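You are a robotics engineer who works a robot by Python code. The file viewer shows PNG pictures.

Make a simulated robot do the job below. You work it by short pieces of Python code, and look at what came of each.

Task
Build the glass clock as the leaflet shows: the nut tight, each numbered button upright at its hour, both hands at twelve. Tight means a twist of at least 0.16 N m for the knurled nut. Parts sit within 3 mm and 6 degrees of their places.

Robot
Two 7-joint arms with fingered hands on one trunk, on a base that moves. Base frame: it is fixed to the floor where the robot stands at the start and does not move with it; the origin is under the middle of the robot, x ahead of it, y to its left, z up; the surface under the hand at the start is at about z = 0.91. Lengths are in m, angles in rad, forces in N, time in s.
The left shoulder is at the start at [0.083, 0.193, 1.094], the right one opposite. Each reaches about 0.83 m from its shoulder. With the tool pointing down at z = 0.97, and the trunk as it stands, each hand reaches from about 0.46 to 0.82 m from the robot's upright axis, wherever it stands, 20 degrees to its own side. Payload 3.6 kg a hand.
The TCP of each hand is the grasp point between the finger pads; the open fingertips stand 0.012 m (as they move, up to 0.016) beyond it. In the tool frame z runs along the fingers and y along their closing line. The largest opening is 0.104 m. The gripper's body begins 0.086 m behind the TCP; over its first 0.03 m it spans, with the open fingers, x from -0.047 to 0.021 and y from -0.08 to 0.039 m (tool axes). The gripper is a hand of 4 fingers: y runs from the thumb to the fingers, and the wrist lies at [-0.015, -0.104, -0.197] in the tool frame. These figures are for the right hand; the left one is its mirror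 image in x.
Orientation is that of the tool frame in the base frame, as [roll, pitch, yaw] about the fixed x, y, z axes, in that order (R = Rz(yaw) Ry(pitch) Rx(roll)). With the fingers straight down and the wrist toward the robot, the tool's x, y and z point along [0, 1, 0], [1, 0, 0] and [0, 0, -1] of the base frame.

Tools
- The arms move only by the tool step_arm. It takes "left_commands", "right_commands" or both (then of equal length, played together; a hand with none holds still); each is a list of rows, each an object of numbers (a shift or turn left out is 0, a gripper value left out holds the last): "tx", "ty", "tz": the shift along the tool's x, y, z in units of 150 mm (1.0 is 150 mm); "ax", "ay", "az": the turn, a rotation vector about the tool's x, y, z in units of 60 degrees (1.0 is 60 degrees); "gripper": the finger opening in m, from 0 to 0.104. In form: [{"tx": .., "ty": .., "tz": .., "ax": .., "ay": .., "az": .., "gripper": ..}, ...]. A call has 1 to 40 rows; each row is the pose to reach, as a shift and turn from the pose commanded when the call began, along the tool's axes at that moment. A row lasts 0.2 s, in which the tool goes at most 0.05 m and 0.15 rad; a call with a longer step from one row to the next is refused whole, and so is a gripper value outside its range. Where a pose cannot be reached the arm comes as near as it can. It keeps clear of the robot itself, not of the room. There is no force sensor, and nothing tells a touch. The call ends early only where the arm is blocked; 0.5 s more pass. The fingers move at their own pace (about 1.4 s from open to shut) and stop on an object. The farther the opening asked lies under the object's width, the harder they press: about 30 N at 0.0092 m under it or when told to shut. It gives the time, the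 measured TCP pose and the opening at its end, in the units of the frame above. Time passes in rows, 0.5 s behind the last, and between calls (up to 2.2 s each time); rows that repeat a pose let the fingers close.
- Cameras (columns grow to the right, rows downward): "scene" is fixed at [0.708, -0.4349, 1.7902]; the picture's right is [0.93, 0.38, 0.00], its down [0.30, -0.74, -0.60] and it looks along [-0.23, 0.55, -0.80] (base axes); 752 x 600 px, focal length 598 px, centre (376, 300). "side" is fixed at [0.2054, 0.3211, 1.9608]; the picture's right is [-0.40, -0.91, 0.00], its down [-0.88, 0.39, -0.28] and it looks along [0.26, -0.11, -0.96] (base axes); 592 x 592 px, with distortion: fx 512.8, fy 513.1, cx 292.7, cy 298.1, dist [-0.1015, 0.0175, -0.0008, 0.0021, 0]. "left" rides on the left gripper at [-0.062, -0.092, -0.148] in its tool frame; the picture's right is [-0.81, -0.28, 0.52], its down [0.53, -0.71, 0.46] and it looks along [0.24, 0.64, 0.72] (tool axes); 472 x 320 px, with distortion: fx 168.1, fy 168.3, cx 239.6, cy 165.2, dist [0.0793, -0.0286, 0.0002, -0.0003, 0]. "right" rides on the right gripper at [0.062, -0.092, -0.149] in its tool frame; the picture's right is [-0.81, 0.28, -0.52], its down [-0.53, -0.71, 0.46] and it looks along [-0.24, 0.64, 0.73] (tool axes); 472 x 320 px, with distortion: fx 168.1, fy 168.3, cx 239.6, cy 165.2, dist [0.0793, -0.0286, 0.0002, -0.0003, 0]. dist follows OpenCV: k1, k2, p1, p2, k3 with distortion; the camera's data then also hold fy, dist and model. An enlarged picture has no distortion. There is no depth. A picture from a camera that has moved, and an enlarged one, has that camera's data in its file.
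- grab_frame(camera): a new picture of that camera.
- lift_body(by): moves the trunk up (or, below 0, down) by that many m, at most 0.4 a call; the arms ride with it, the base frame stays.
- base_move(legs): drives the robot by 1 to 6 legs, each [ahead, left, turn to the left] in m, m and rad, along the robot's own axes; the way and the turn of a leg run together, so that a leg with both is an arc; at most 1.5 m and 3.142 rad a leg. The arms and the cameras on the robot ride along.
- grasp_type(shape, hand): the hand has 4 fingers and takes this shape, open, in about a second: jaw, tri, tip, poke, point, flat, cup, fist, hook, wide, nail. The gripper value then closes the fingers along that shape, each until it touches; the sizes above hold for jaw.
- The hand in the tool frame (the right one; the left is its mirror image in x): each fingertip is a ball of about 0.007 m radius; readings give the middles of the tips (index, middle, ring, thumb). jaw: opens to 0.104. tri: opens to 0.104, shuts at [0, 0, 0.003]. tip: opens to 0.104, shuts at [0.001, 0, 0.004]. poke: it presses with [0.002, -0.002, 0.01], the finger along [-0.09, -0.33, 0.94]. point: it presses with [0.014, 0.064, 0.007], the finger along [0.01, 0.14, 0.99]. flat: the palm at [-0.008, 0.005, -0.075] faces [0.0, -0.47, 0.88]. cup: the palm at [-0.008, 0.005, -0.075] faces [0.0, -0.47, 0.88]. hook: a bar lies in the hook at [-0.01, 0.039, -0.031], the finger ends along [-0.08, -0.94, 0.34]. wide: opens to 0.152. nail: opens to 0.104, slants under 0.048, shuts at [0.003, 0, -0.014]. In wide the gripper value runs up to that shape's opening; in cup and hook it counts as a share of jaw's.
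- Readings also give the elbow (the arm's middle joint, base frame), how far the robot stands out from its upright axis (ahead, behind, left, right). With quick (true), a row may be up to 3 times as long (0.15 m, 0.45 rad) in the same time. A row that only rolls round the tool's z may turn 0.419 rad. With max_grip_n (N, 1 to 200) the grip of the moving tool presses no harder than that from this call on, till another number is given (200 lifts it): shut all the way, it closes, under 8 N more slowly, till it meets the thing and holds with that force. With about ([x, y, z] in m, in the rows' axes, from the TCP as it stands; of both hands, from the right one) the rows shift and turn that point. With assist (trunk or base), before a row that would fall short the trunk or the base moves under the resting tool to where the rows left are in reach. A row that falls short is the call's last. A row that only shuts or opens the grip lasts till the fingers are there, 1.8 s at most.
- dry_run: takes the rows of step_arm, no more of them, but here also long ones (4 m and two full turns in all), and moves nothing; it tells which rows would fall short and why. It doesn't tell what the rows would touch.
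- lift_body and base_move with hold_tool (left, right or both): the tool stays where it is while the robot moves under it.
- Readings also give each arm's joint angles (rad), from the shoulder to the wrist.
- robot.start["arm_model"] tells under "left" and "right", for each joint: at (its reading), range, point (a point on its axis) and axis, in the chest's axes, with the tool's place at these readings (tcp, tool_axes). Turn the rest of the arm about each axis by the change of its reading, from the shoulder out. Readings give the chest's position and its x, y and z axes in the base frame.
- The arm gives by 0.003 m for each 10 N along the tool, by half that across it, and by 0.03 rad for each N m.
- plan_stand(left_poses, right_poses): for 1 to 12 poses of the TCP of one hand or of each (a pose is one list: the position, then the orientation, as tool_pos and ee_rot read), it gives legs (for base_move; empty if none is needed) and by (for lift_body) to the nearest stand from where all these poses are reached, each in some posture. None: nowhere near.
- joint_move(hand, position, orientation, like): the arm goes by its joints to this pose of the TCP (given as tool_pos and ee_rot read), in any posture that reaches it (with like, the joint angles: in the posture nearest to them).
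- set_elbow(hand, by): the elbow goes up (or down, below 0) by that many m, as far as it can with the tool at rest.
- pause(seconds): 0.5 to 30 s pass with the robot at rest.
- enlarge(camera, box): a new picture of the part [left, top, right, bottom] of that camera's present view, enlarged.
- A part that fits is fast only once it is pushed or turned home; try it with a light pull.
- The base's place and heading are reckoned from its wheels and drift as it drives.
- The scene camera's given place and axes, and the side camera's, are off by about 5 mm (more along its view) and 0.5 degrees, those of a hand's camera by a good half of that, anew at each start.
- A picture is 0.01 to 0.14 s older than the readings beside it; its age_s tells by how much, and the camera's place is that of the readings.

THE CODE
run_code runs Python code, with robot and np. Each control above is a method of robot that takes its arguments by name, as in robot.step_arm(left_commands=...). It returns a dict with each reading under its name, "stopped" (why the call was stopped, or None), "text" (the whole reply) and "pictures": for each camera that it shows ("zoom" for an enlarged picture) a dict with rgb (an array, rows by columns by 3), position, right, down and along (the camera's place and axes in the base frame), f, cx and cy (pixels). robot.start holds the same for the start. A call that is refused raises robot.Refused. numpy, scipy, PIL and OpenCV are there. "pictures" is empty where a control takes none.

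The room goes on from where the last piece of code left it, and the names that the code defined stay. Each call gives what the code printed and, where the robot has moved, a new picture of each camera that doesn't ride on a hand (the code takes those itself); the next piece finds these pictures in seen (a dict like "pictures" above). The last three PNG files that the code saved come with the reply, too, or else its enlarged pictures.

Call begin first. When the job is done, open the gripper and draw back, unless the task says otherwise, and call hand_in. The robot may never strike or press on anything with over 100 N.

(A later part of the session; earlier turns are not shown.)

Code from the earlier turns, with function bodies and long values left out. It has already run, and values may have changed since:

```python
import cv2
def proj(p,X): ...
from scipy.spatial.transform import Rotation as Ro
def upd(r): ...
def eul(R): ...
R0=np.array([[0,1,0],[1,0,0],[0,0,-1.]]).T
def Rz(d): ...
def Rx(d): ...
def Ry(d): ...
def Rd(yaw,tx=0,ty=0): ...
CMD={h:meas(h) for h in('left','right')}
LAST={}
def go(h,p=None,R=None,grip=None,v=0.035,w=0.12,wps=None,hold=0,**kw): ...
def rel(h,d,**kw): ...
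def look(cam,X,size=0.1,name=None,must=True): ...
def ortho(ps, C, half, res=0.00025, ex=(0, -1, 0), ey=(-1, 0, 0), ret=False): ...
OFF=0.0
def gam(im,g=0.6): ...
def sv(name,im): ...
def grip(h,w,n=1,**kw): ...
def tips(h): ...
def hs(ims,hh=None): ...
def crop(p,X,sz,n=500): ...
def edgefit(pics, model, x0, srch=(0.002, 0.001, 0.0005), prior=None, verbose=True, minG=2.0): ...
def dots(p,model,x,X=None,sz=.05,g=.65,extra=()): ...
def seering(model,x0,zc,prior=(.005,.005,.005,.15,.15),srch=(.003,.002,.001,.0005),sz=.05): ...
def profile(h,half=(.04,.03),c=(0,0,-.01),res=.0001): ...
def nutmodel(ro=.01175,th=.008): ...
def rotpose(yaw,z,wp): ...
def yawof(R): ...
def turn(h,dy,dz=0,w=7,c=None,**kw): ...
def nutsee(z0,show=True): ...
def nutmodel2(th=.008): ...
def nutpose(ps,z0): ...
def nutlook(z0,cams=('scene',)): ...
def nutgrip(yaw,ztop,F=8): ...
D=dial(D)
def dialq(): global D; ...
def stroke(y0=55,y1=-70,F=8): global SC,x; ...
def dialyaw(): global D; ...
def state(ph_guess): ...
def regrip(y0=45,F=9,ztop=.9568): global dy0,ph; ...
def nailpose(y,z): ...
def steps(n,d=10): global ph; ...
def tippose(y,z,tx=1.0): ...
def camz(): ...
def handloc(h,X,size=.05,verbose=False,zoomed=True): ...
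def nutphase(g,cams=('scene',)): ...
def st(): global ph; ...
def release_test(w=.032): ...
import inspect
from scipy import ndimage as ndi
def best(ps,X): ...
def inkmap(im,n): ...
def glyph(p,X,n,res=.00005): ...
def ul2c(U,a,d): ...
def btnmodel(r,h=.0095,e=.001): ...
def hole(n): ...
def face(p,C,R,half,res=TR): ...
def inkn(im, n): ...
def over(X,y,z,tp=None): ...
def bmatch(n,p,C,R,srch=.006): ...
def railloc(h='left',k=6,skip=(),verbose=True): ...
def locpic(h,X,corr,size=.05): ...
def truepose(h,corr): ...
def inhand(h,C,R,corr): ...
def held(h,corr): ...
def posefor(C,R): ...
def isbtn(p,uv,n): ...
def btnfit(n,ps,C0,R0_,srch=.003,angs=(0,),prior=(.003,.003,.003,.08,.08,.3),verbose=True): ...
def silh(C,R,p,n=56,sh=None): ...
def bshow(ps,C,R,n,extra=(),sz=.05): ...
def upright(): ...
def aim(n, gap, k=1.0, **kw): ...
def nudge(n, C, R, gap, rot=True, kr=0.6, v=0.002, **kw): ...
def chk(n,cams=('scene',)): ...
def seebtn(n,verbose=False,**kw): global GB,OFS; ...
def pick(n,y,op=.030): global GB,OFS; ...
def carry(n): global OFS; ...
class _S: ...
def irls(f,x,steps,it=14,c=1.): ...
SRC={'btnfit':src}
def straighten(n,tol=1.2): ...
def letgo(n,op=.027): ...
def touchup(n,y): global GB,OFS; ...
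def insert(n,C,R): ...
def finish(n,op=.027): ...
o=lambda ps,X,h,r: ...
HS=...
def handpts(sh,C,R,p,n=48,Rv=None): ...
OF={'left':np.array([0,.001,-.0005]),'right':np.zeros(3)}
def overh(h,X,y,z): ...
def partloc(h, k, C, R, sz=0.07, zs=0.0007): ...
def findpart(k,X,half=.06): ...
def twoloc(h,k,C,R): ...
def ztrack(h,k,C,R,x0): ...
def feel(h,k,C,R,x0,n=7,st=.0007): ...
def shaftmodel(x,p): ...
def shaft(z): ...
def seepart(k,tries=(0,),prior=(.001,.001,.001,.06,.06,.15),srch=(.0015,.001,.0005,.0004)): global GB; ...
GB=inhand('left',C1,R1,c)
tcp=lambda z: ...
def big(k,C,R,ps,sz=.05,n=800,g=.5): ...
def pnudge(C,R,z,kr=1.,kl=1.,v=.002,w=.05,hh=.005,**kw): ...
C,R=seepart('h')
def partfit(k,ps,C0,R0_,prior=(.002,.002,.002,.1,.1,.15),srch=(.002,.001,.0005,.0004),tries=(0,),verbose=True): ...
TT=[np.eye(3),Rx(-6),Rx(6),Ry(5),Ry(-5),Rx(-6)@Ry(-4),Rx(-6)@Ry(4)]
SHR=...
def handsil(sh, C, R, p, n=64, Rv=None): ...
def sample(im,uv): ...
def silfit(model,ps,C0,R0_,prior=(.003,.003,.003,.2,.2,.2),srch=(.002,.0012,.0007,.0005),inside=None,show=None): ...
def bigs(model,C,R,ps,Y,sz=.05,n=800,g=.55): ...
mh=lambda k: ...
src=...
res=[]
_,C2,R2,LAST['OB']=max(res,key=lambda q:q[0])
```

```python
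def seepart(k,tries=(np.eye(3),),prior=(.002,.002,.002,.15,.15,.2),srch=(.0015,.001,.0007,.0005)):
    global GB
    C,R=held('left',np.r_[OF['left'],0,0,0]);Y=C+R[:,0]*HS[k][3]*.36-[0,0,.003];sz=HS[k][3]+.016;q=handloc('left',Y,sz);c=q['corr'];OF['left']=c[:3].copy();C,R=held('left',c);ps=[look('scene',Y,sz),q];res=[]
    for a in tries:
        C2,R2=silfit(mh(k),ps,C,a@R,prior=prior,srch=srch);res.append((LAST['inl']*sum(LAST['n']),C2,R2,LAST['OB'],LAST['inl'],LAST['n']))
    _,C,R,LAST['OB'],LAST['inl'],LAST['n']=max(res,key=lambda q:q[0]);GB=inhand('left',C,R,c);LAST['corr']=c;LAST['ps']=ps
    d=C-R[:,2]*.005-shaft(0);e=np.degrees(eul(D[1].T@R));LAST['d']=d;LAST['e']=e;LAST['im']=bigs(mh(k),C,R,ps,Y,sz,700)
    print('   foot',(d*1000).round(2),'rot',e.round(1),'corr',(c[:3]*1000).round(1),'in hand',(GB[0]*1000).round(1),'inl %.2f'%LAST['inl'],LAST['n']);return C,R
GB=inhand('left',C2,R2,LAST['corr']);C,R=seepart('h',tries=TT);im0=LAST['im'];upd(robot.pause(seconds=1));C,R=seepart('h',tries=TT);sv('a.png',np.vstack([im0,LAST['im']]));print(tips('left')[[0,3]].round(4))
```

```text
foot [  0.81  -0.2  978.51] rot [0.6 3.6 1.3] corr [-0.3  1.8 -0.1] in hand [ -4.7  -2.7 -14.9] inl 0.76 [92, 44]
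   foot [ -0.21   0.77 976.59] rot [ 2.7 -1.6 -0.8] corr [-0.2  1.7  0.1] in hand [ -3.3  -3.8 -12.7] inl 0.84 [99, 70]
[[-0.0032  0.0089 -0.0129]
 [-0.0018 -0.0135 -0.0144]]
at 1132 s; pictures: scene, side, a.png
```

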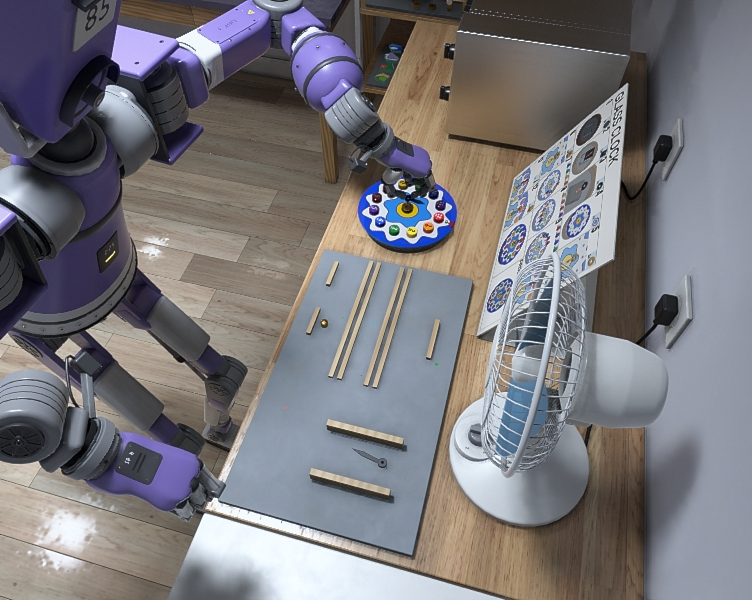

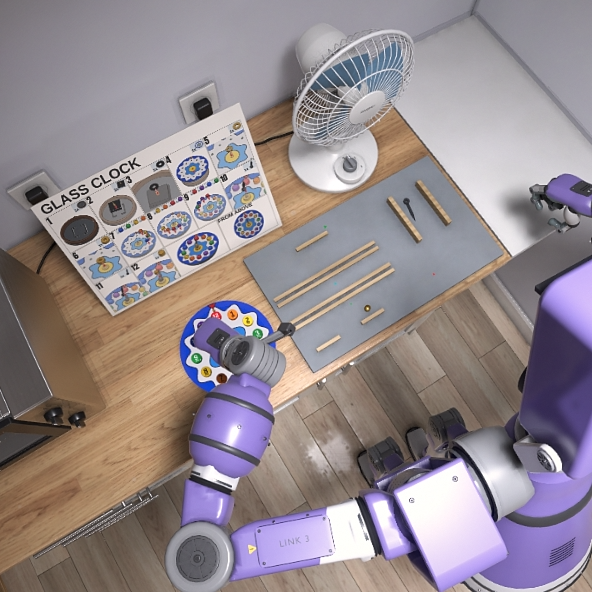

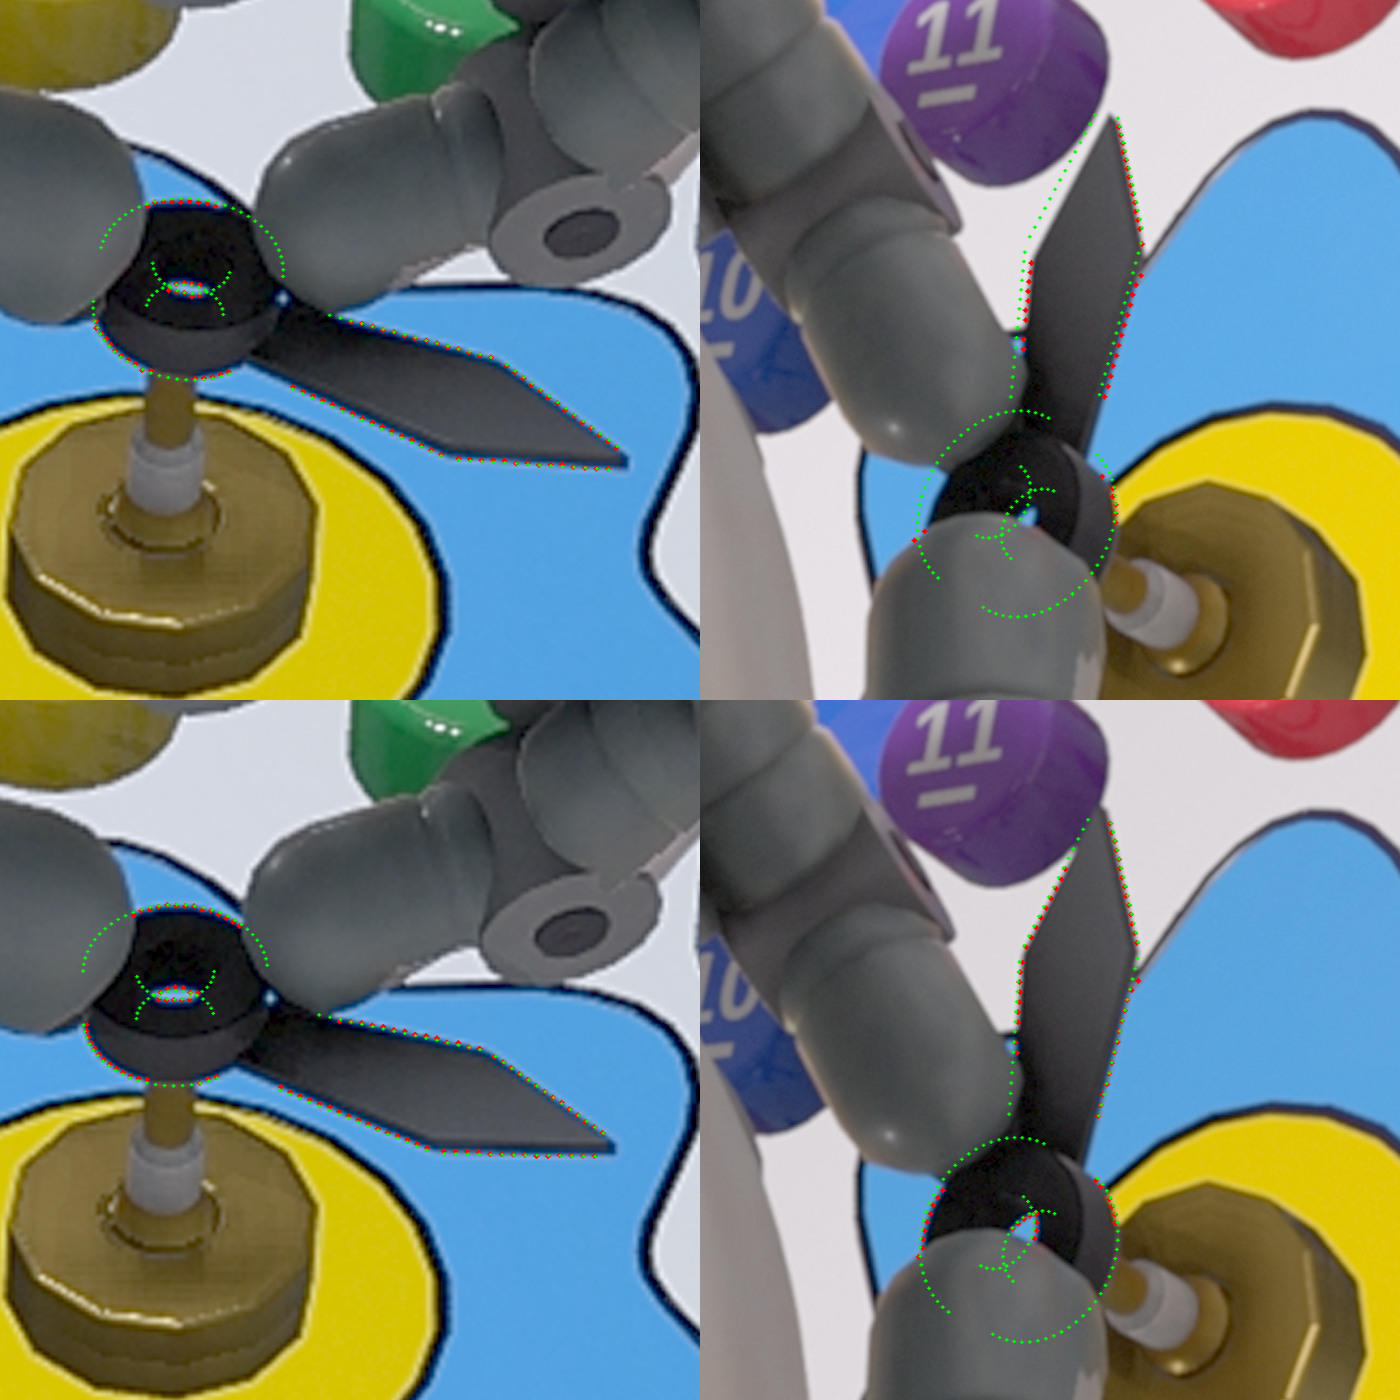

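```python
rel('left',[-.0001,-.0003,-.006],v=.0015);C,R=seepart('h',tries=TT[:5]);im0=LAST['im']
upd(robot.pause(seconds=.5));C,R=seepart('h',tries=TT[:5]);sv('a.png',np.vstack([im0,LAST['im']]))
```

```text
foot [  0.15  -2.01 972.93] rot [ 8.7 -1.1  1. ] corr [ 0.3  1.5 -0.3] in hand [ -5.6  -5.  -15.5] inl 0.70 [55, 44]
   foot [  0.03  -0.12 970.4 ] rot [ 3.9 -1.8 -0.6] corr [ 0.3  1.4 -0.3] in hand [ -3.6  -4.  -12.9] inl 0.92 [55, 61]
at 1134 s; pictures: scene, side, a.png
```

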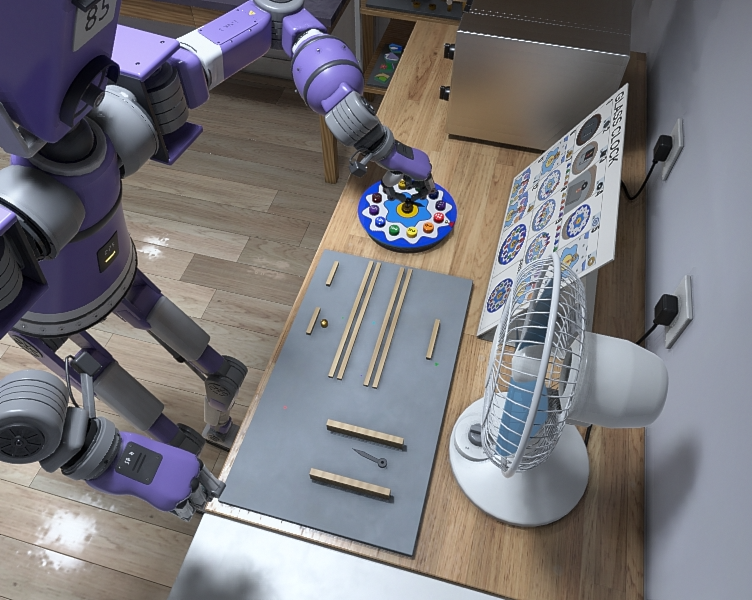

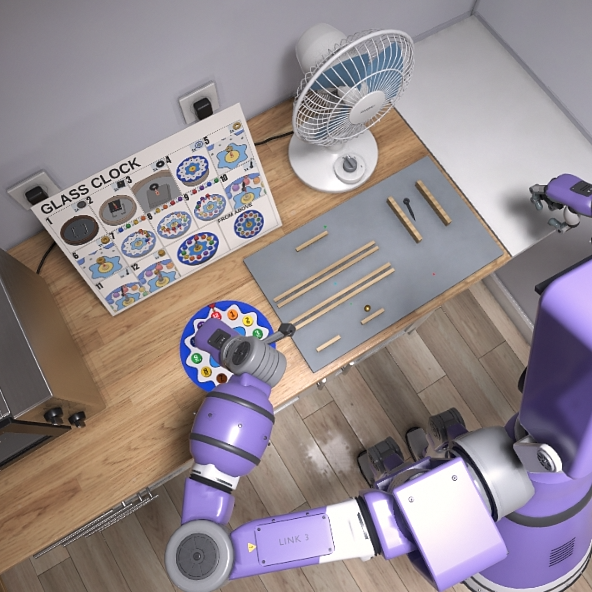

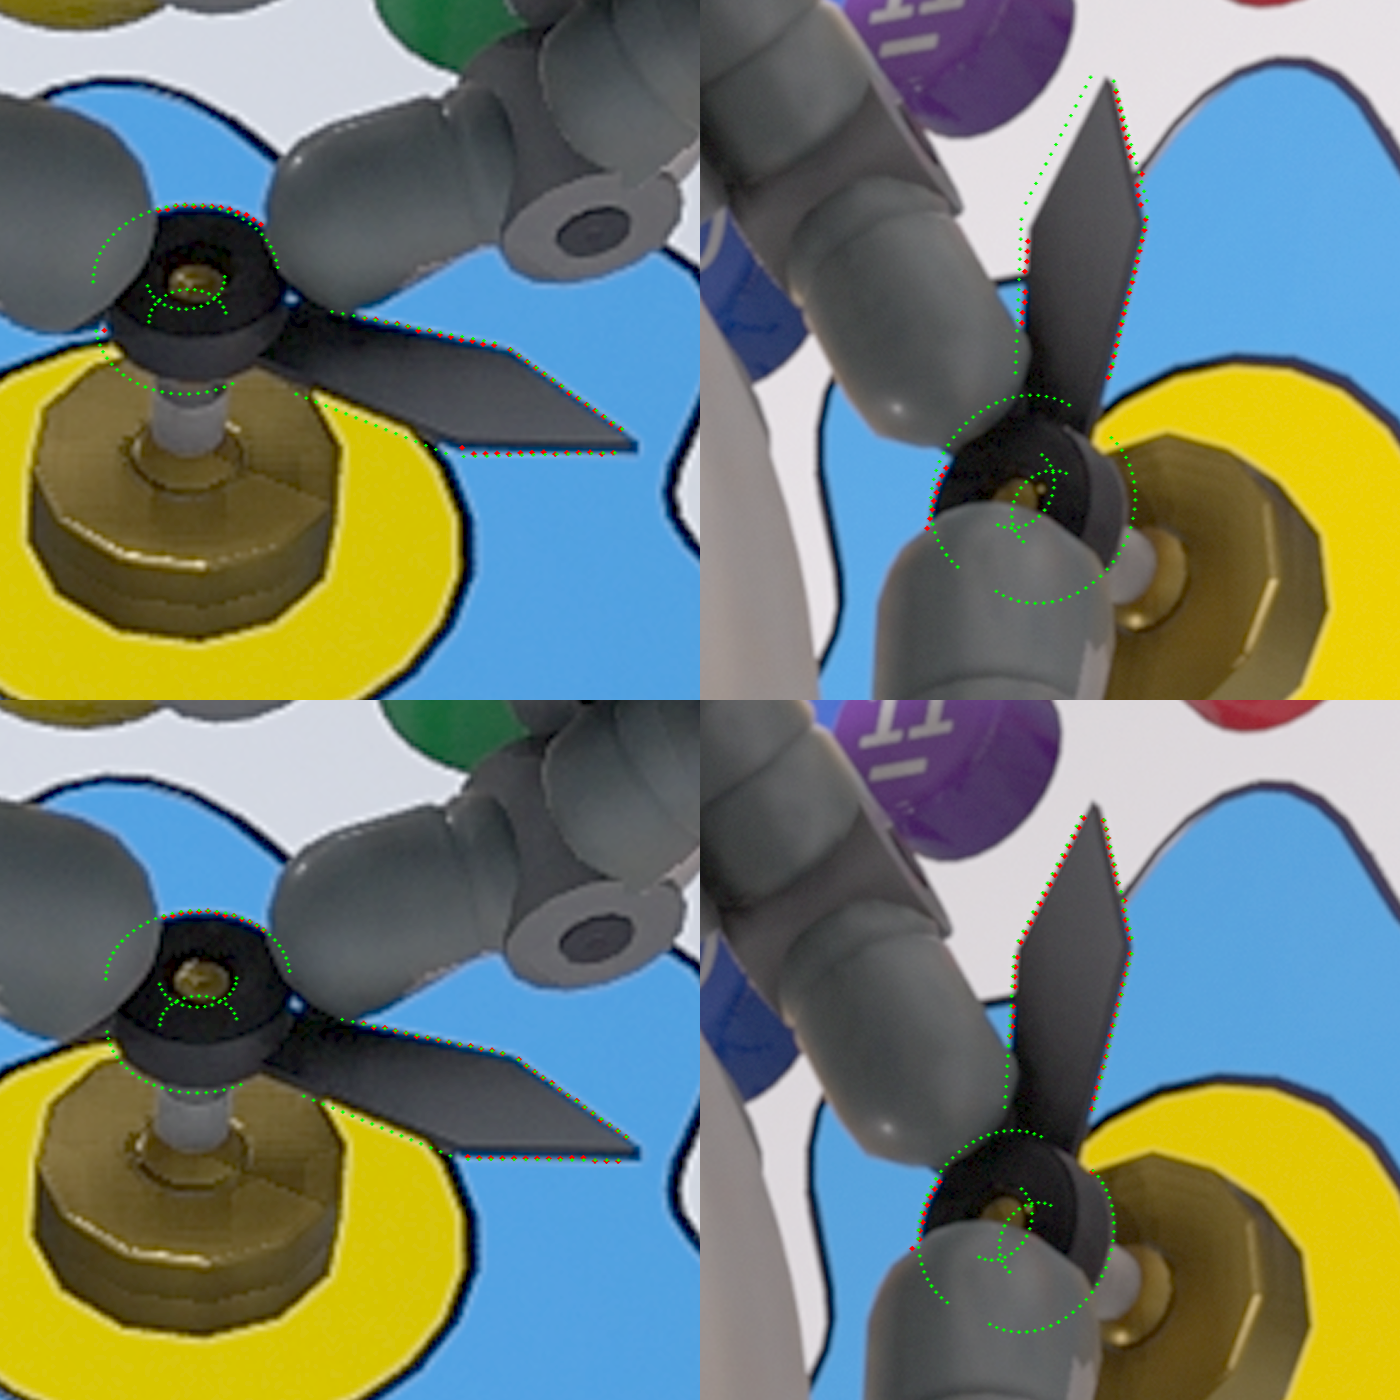

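```python
pnudge(C,R,.9665,kr=.6,kl=.5,v=.0015);C,R=seepart('h',tries=TT[:3]);im0=LAST['im']
rel('left',[0,0,-.0025],v=.001);C,R=seepart('h',tries=TT[:3])
rel('left',[0,0,-.002],v=.001);C,R=seepart('h',tries=TT[:3]);sv('a.png',np.vstack([im0,LAST['im']]))
```

```text
foot [ -0.7    0.32 966.07] rot [ 1.9 -1.6 -1. ] corr [-0.4  1.4 -0.2] in hand [ -3.3  -4.  -12.3] inl 0.95 [53, 59]
   foot [ -0.1   -0.93 964.3 ] rot [-0.2 -4.3  1.8] corr [-0.2  1.4 -0.7] in hand [ -4.2  -4.3 -13.5] inl 0.79 [52, 58]
   foot [  0.05  -0.33 961.9 ] rot [-0.7 -4.6  1.1] corr [-0.1  1.4 -0.3] in hand [ -3.6  -4.  -12.7] inl 0.83 [46, 55]
at 1136 s; pictures: scene, side, a.png
```

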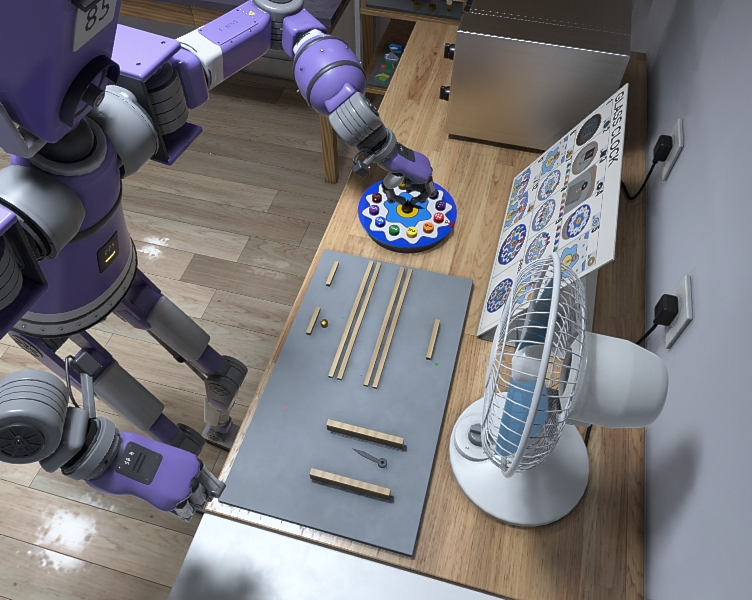

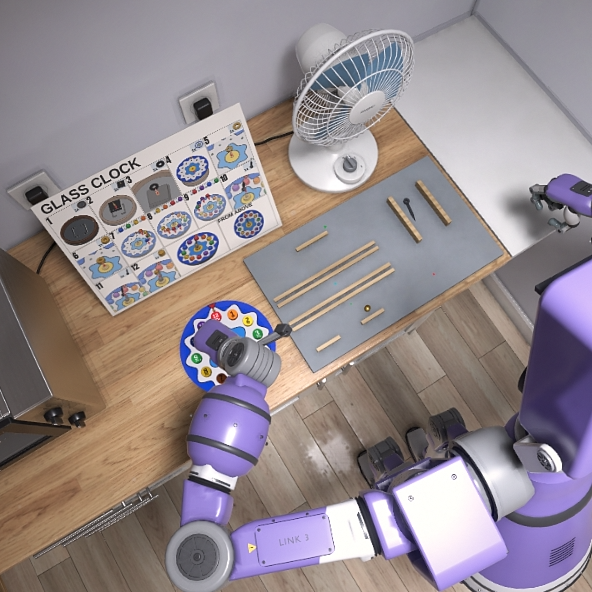

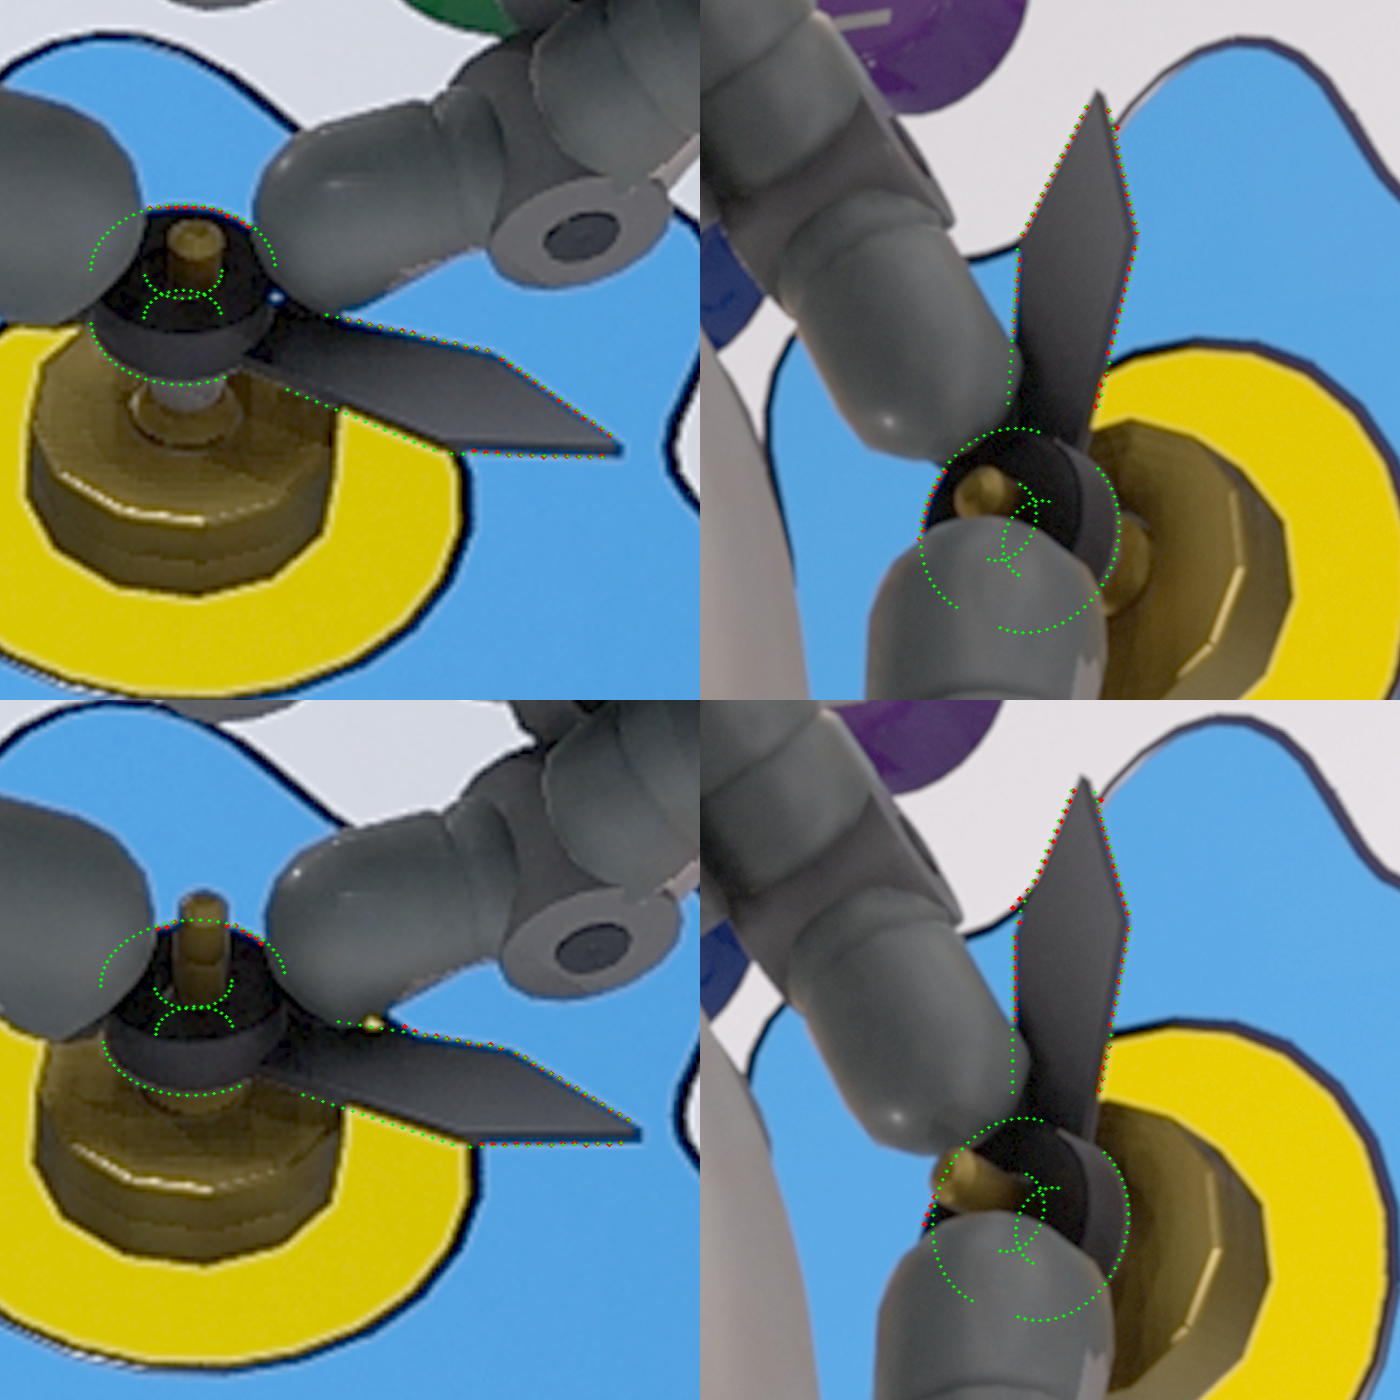

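```python
pnudge(C,R,.961,kr=.6,kl=0,v=.001);C,R=seepart('h');im0=LAST['im']
for i in range(4):
    rel('left',[0,0,-.001],v=.001);C,R=seepart('h')
    if LAST['corr'][2]>.0014: break
sv('a.png',np.vstack([im0,LAST['im']]));print(tips('left')[[0,3]].round(4))
```

```text
foot [  0.01  -0.56 961.1 ] rot [-2.2  2.2  3. ] corr [-0.4  1.4 -0.6] in hand [ -4.   -3.5 -13.2] inl 0.91 [44, 53]
   foot [ -0.34  -0.84 960.96] rot [-2.6  2.1  2.5] corr [-0.4  1.3 -0.4] in hand [ -4.   -4.  -13.7] inl 0.77 [41, 53]
   foot [  0.06  -0.68 960.38] rot [-2.4  2.4  3.1] corr [-0.3  1.3  0.5] in hand [ -4.   -3.5 -13.3] inl 0.94 [44, 53]
   foot [  0.2   -0.73 960.83] rot [1.2 1.2 3.3] corr [-0.2  1.4  1.7] in hand [ -4.4  -3.8 -13.6] inl 0.88 [43, 52]
[[-0.0047  0.0093 -0.0143]
 [-0.003  -0.0139 -0.0149]]
at 1139 s; pictures: scene, side, a.png
```

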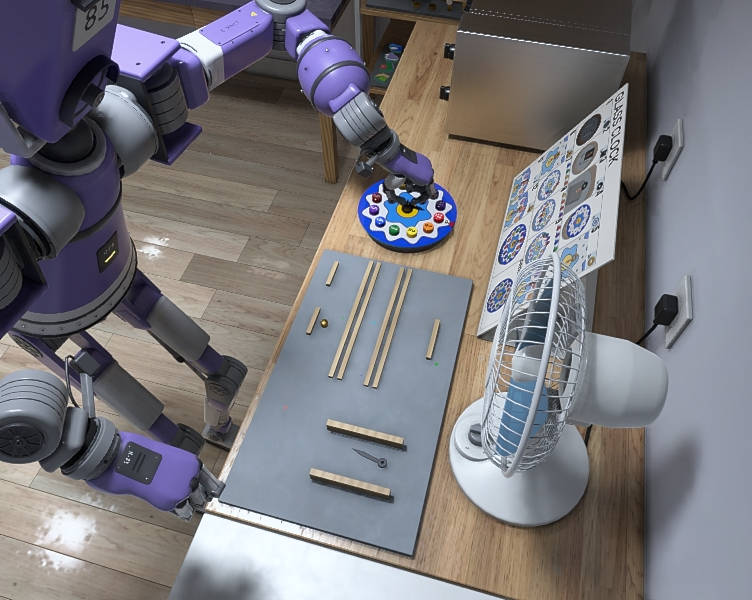

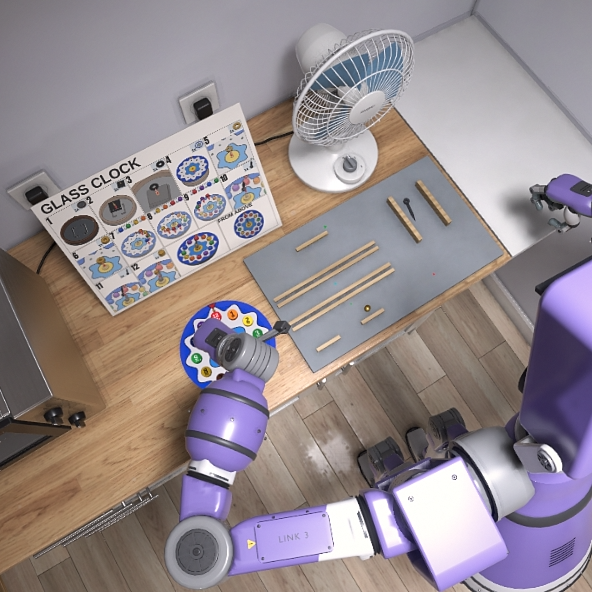

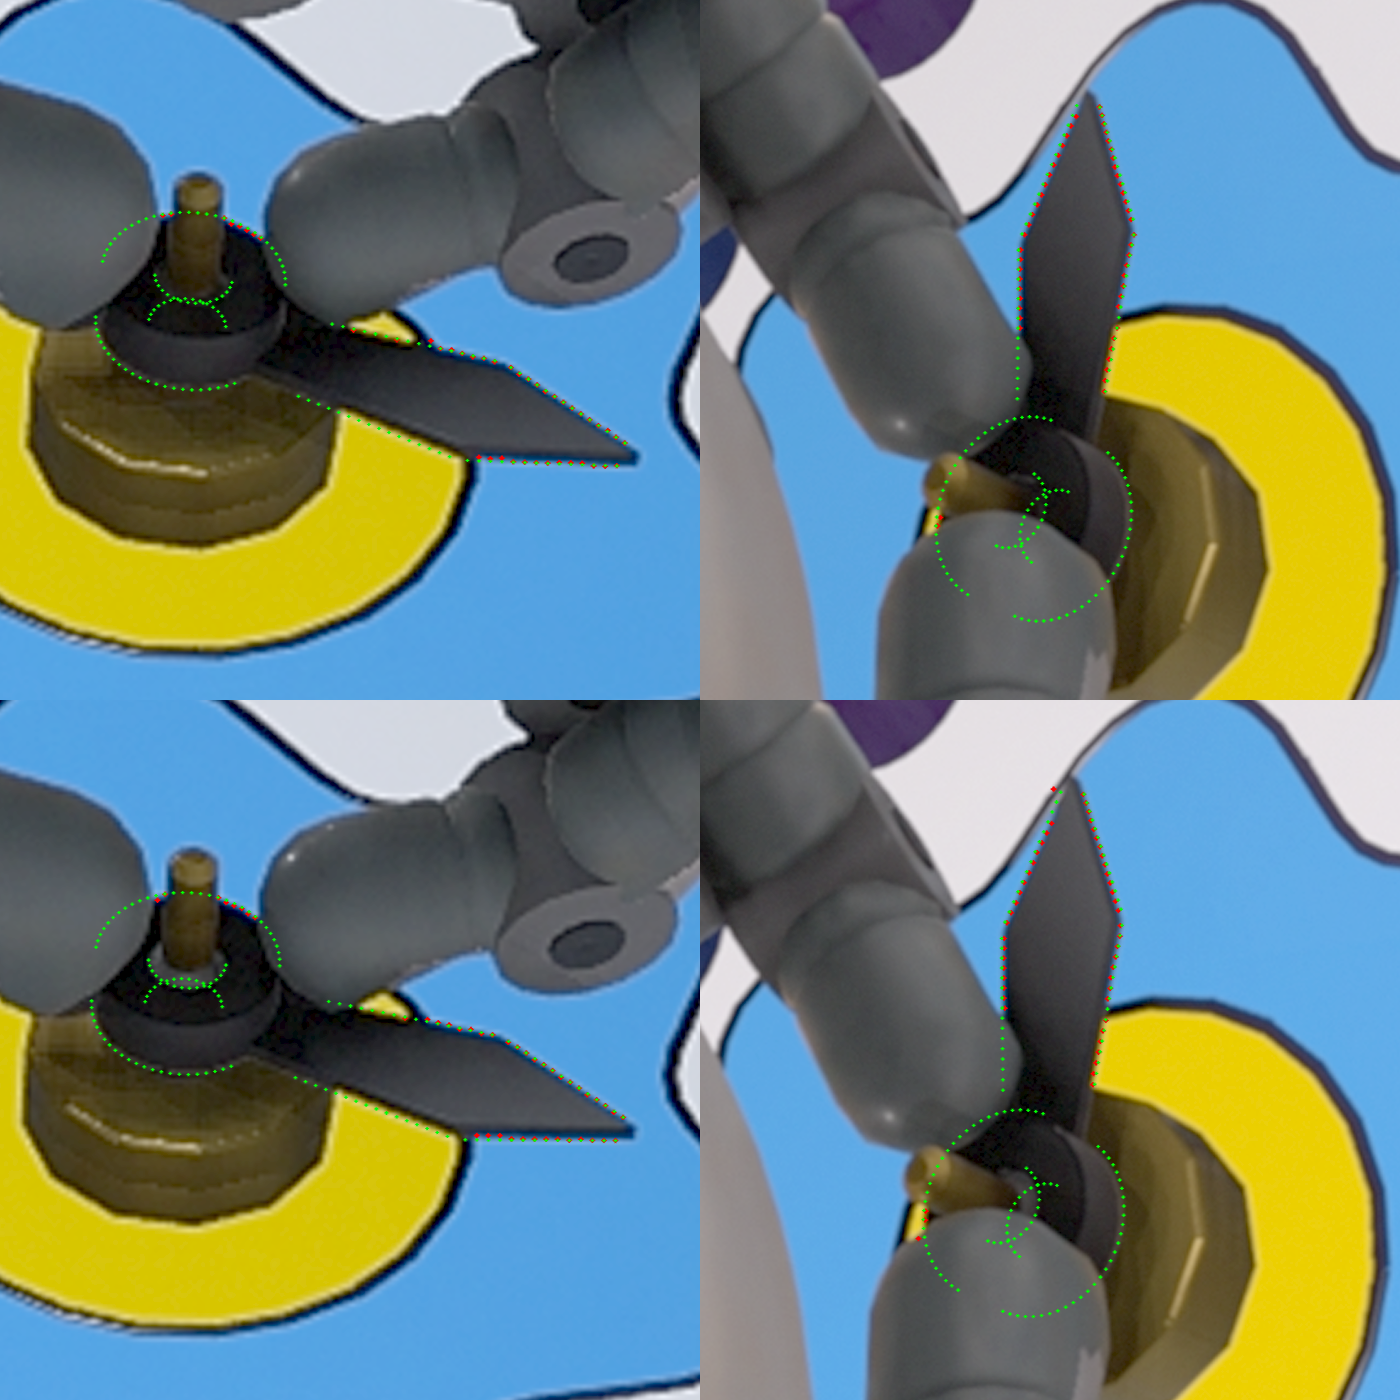

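```python
def onshaft(k,z,a=0,cams=('scene','left'),free=False,dl=True):
    if dl: dialyaw()
    C=shaft(z+.005);R=D[1]@Rz(a);Y=C+R[:,0]*HS[k][3]*.36-[0,0,.003];sz=HS[k][3]+.016;ps=[look(c,Y,sz) if c!='left' else handloc('left',Y,sz) for c in cams]
    pr=(.001,.001,.003,.1,.1,.2) if free else (.00001,.00001,.003,.0005,.0005,.2)
    C,R=silfit(mh(k),ps,C,R,prior=pr,srch=(.002,.001,.0007,.0005));e=np.degrees(eul(D[1].T@R));LAST['e']=e;LAST['z']=C[2]-.005;LAST['im']=bigs(mh(k),C,R,ps,Y,sz,700)
    c=[p['corr'] for p,cm in zip(ps,cams) if cm=='left']
    if c: LAST['corr']=c[0]
    print('   on shaft: foot z %.2f'%(LAST['z']*1000),((C-shaft(0))[:2]*1000).round(2),'rot',e.round(1),'inl %.2f'%LAST['inl'],LAST['n'],'corr',(c[0][:3]*1000).round(1) if c else '');return LAST['z'],e[2]
z,a=onshaft('h',.960,3)
rel('left',[0,0,-.001],v=.001);z,a=onshaft('h',z,a);im0=LAST['im']
rel('left',[0,0,.003],v=.001);z,a=onshaft('h',z,a)
rel('left',[0,0,.0008],v=.001);z,a=onshaft('h',z,a);sv('a.png',np.vstack([im0,LAST['im']]))
```

```text
on shaft: foot z 960.16 [ 0. -0.] rot [ 0.  -0.   1.8] inl 0.75 [43, 50] corr [-0.2  1.4  1.7]
   on shaft: foot z 960.15 [ 0. -0.] rot [-0. -0.  2.] inl 0.68 [42, 50] corr [-0.3  1.4  2.5]
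   on shaft: foot z 960.25 [ 0.   -0.01] rot [ 0. -0.  2.] inl 0.79 [45, 51] corr [-0.3  1.4 -0.2]
   on shaft: foot z 960.27 [ 0.   -0.01] rot [ 0. -0.  2.] inl 0.73 [43, 52] corr [-0.2  1.5 -0.8]
at 1140 s; pictures: scene, side, a.png
```

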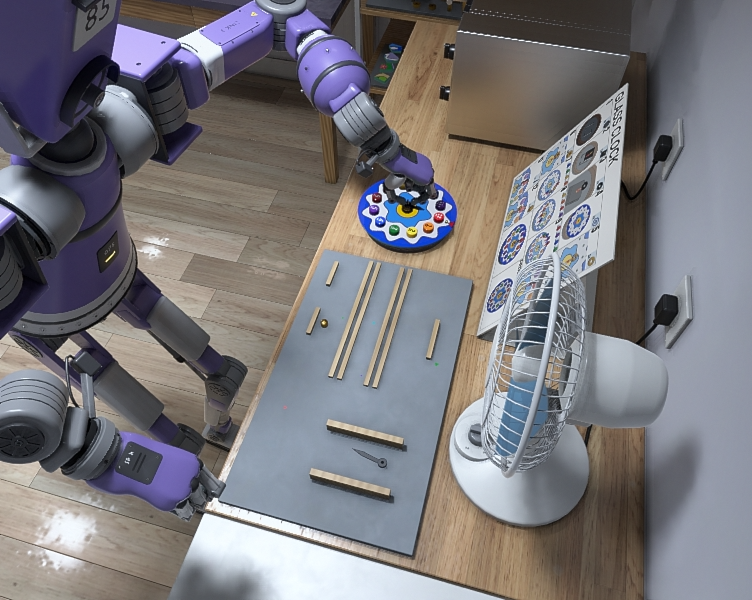

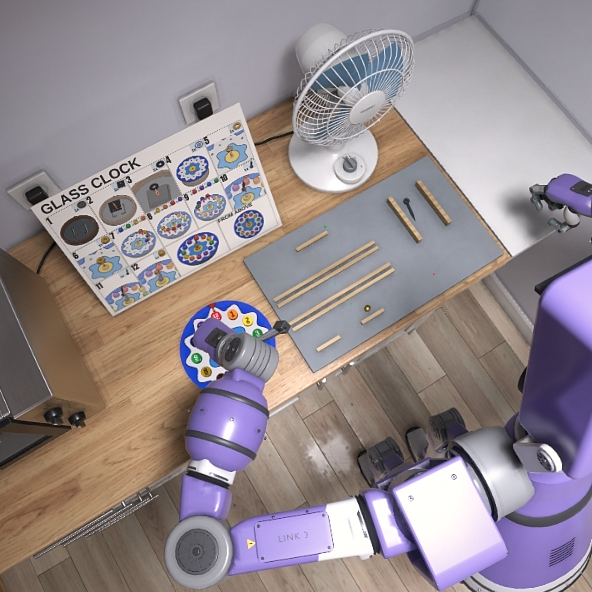

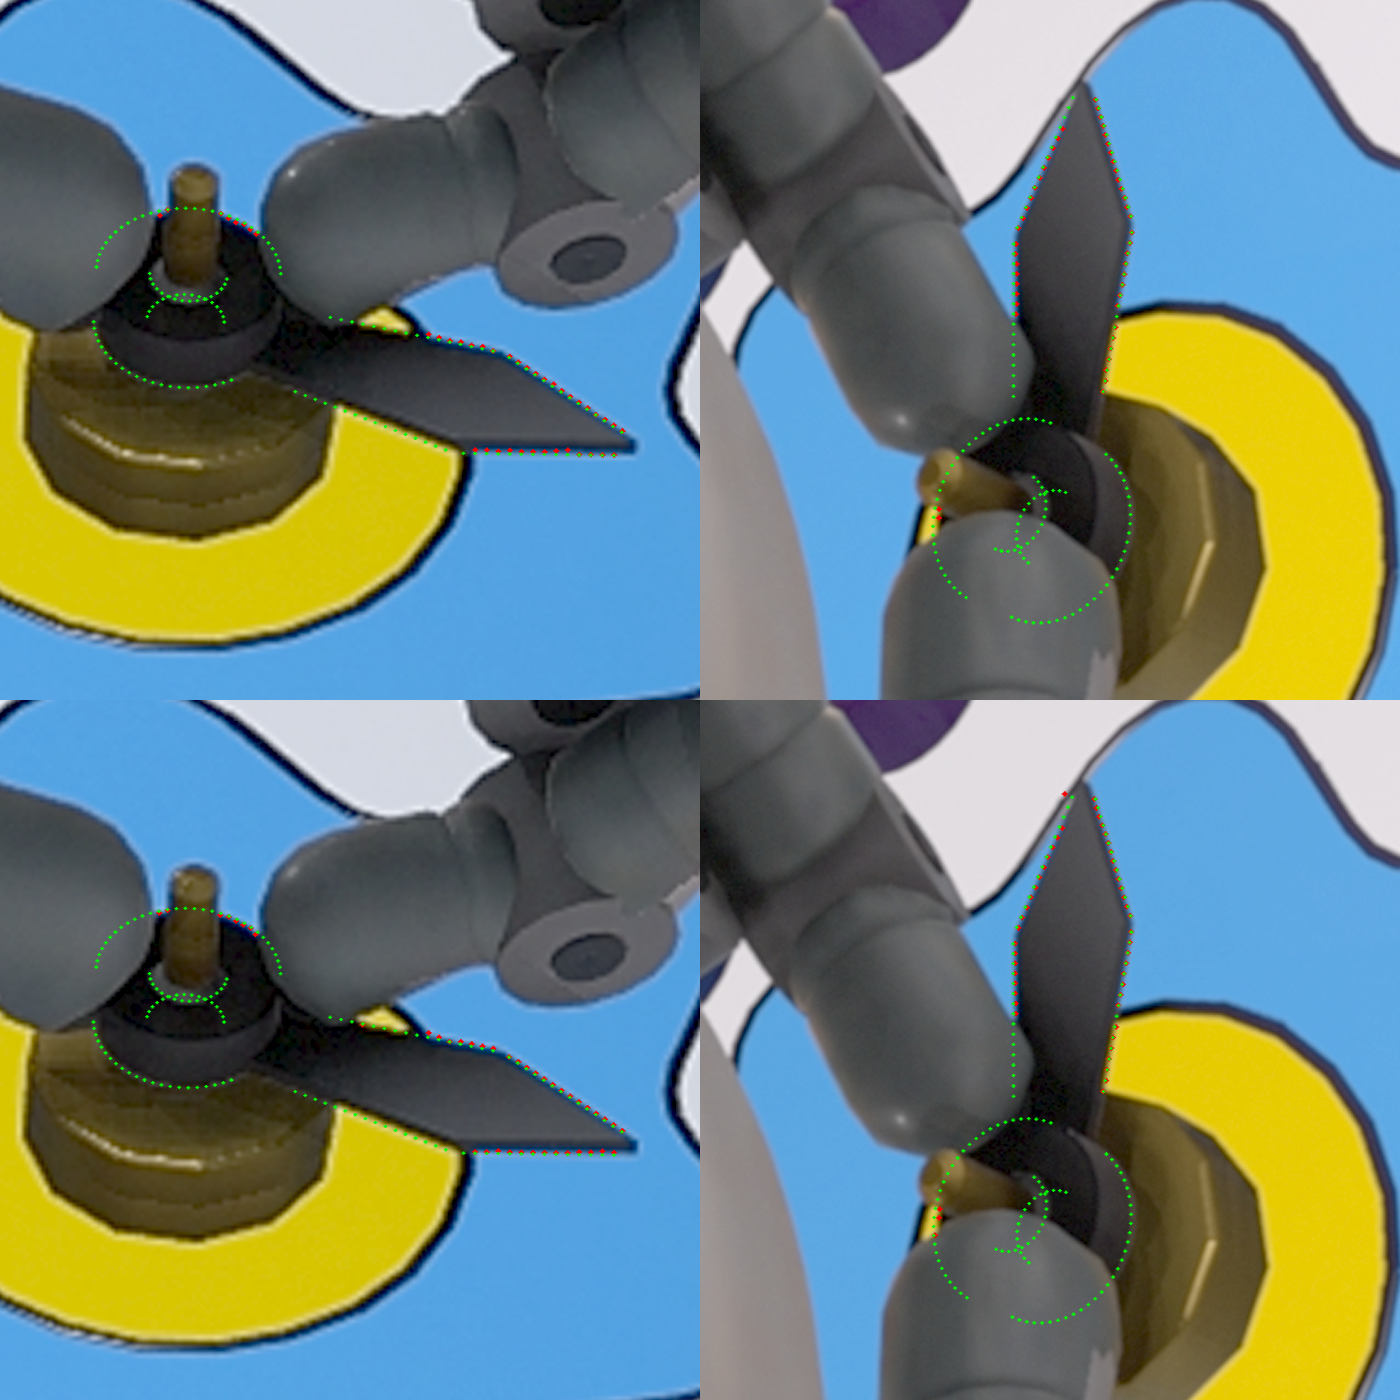

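```python
rel('left',[0,0,.0006],v=.001);z,a=onshaft('h',z,a)
rel('left',[0,0,-.0007],v=.001)
for i in range(3):
    turn('left',-min(2.,a+.5),w=1.,c=shaft(0)-LAST['corr'][:3]);z,a=onshaft('h',z,a)
    if a<.7: break
turn('left',.8,w=1.,c=shaft(0)-LAST['corr'][:3])
grip('left',.02,n=2);z,a=onshaft('h',z,a);rel('left',[0,0,.025],v=.005)
go('left',wps=[(CMD['left'][0]+[0,0,.03],Rd(20)),(np.array([.38,.47,1.06]),Rd(-15))]);dialq();z,a=onshaft('h',z,a,cams=('scene','side'),free=True,dl=False);sv('a.png',LAST['im'])
p=look('side',D[0],.13);im=ortho([p],D[0]-[0,0,.004],.04,.0001,ex=-D[1][:,1],ey=-D[1][:,0]).astype(float)[...,2];b=cv2.GaussianBlur(im,(0,0),3);sv('b.png',np.clip(128+(b-cv2.GaussianBlur(im,(0,0),10))*40,0,255).astype(np.uint8))
```

```text
on shaft: foot z 960.29 [ 0. -0.] rot [ 0.  -0.   2.1] inl 0.78 [44, 52] corr [-0.1  1.5 -1.3]
   on shaft: foot z 960.24 [ 0. -0.] rot [ 0.  -0.   1.6] inl 0.71 [41, 49] corr [-0.2  1.6 -0.7]
   on shaft: foot z 960.28 [ 0. -0.] rot [ 0.  -0.   1.4] inl 0.69 [44, 51] corr [-0.2  1.6 -0.6]
   on shaft: foot z 960.31 [ 0.   -0.01] rot [ 0.  -0.   1.1] inl 0.67 [43, 49] corr [-0.2  1.5 -0.7]
   on shaft: foot z 960.10 [-0. -0.] rot [ 0.  -0.7  1.4] inl 0.72 [52, 71] corr [-0.3  1.7 -0.7]
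dial [442.6 368.8 947.5] rpy [-0.1   0.05 -1.72] n [('scene', 16), ('side', 39)] res 0.036
   on shaft: foot z 960.45 [ 0.08 -0.18] rot [1.7 0.1 2. ] inl 0.80 [74, 78] corr
at 1149 s; pictures: scene, side, a.png, b.png
```

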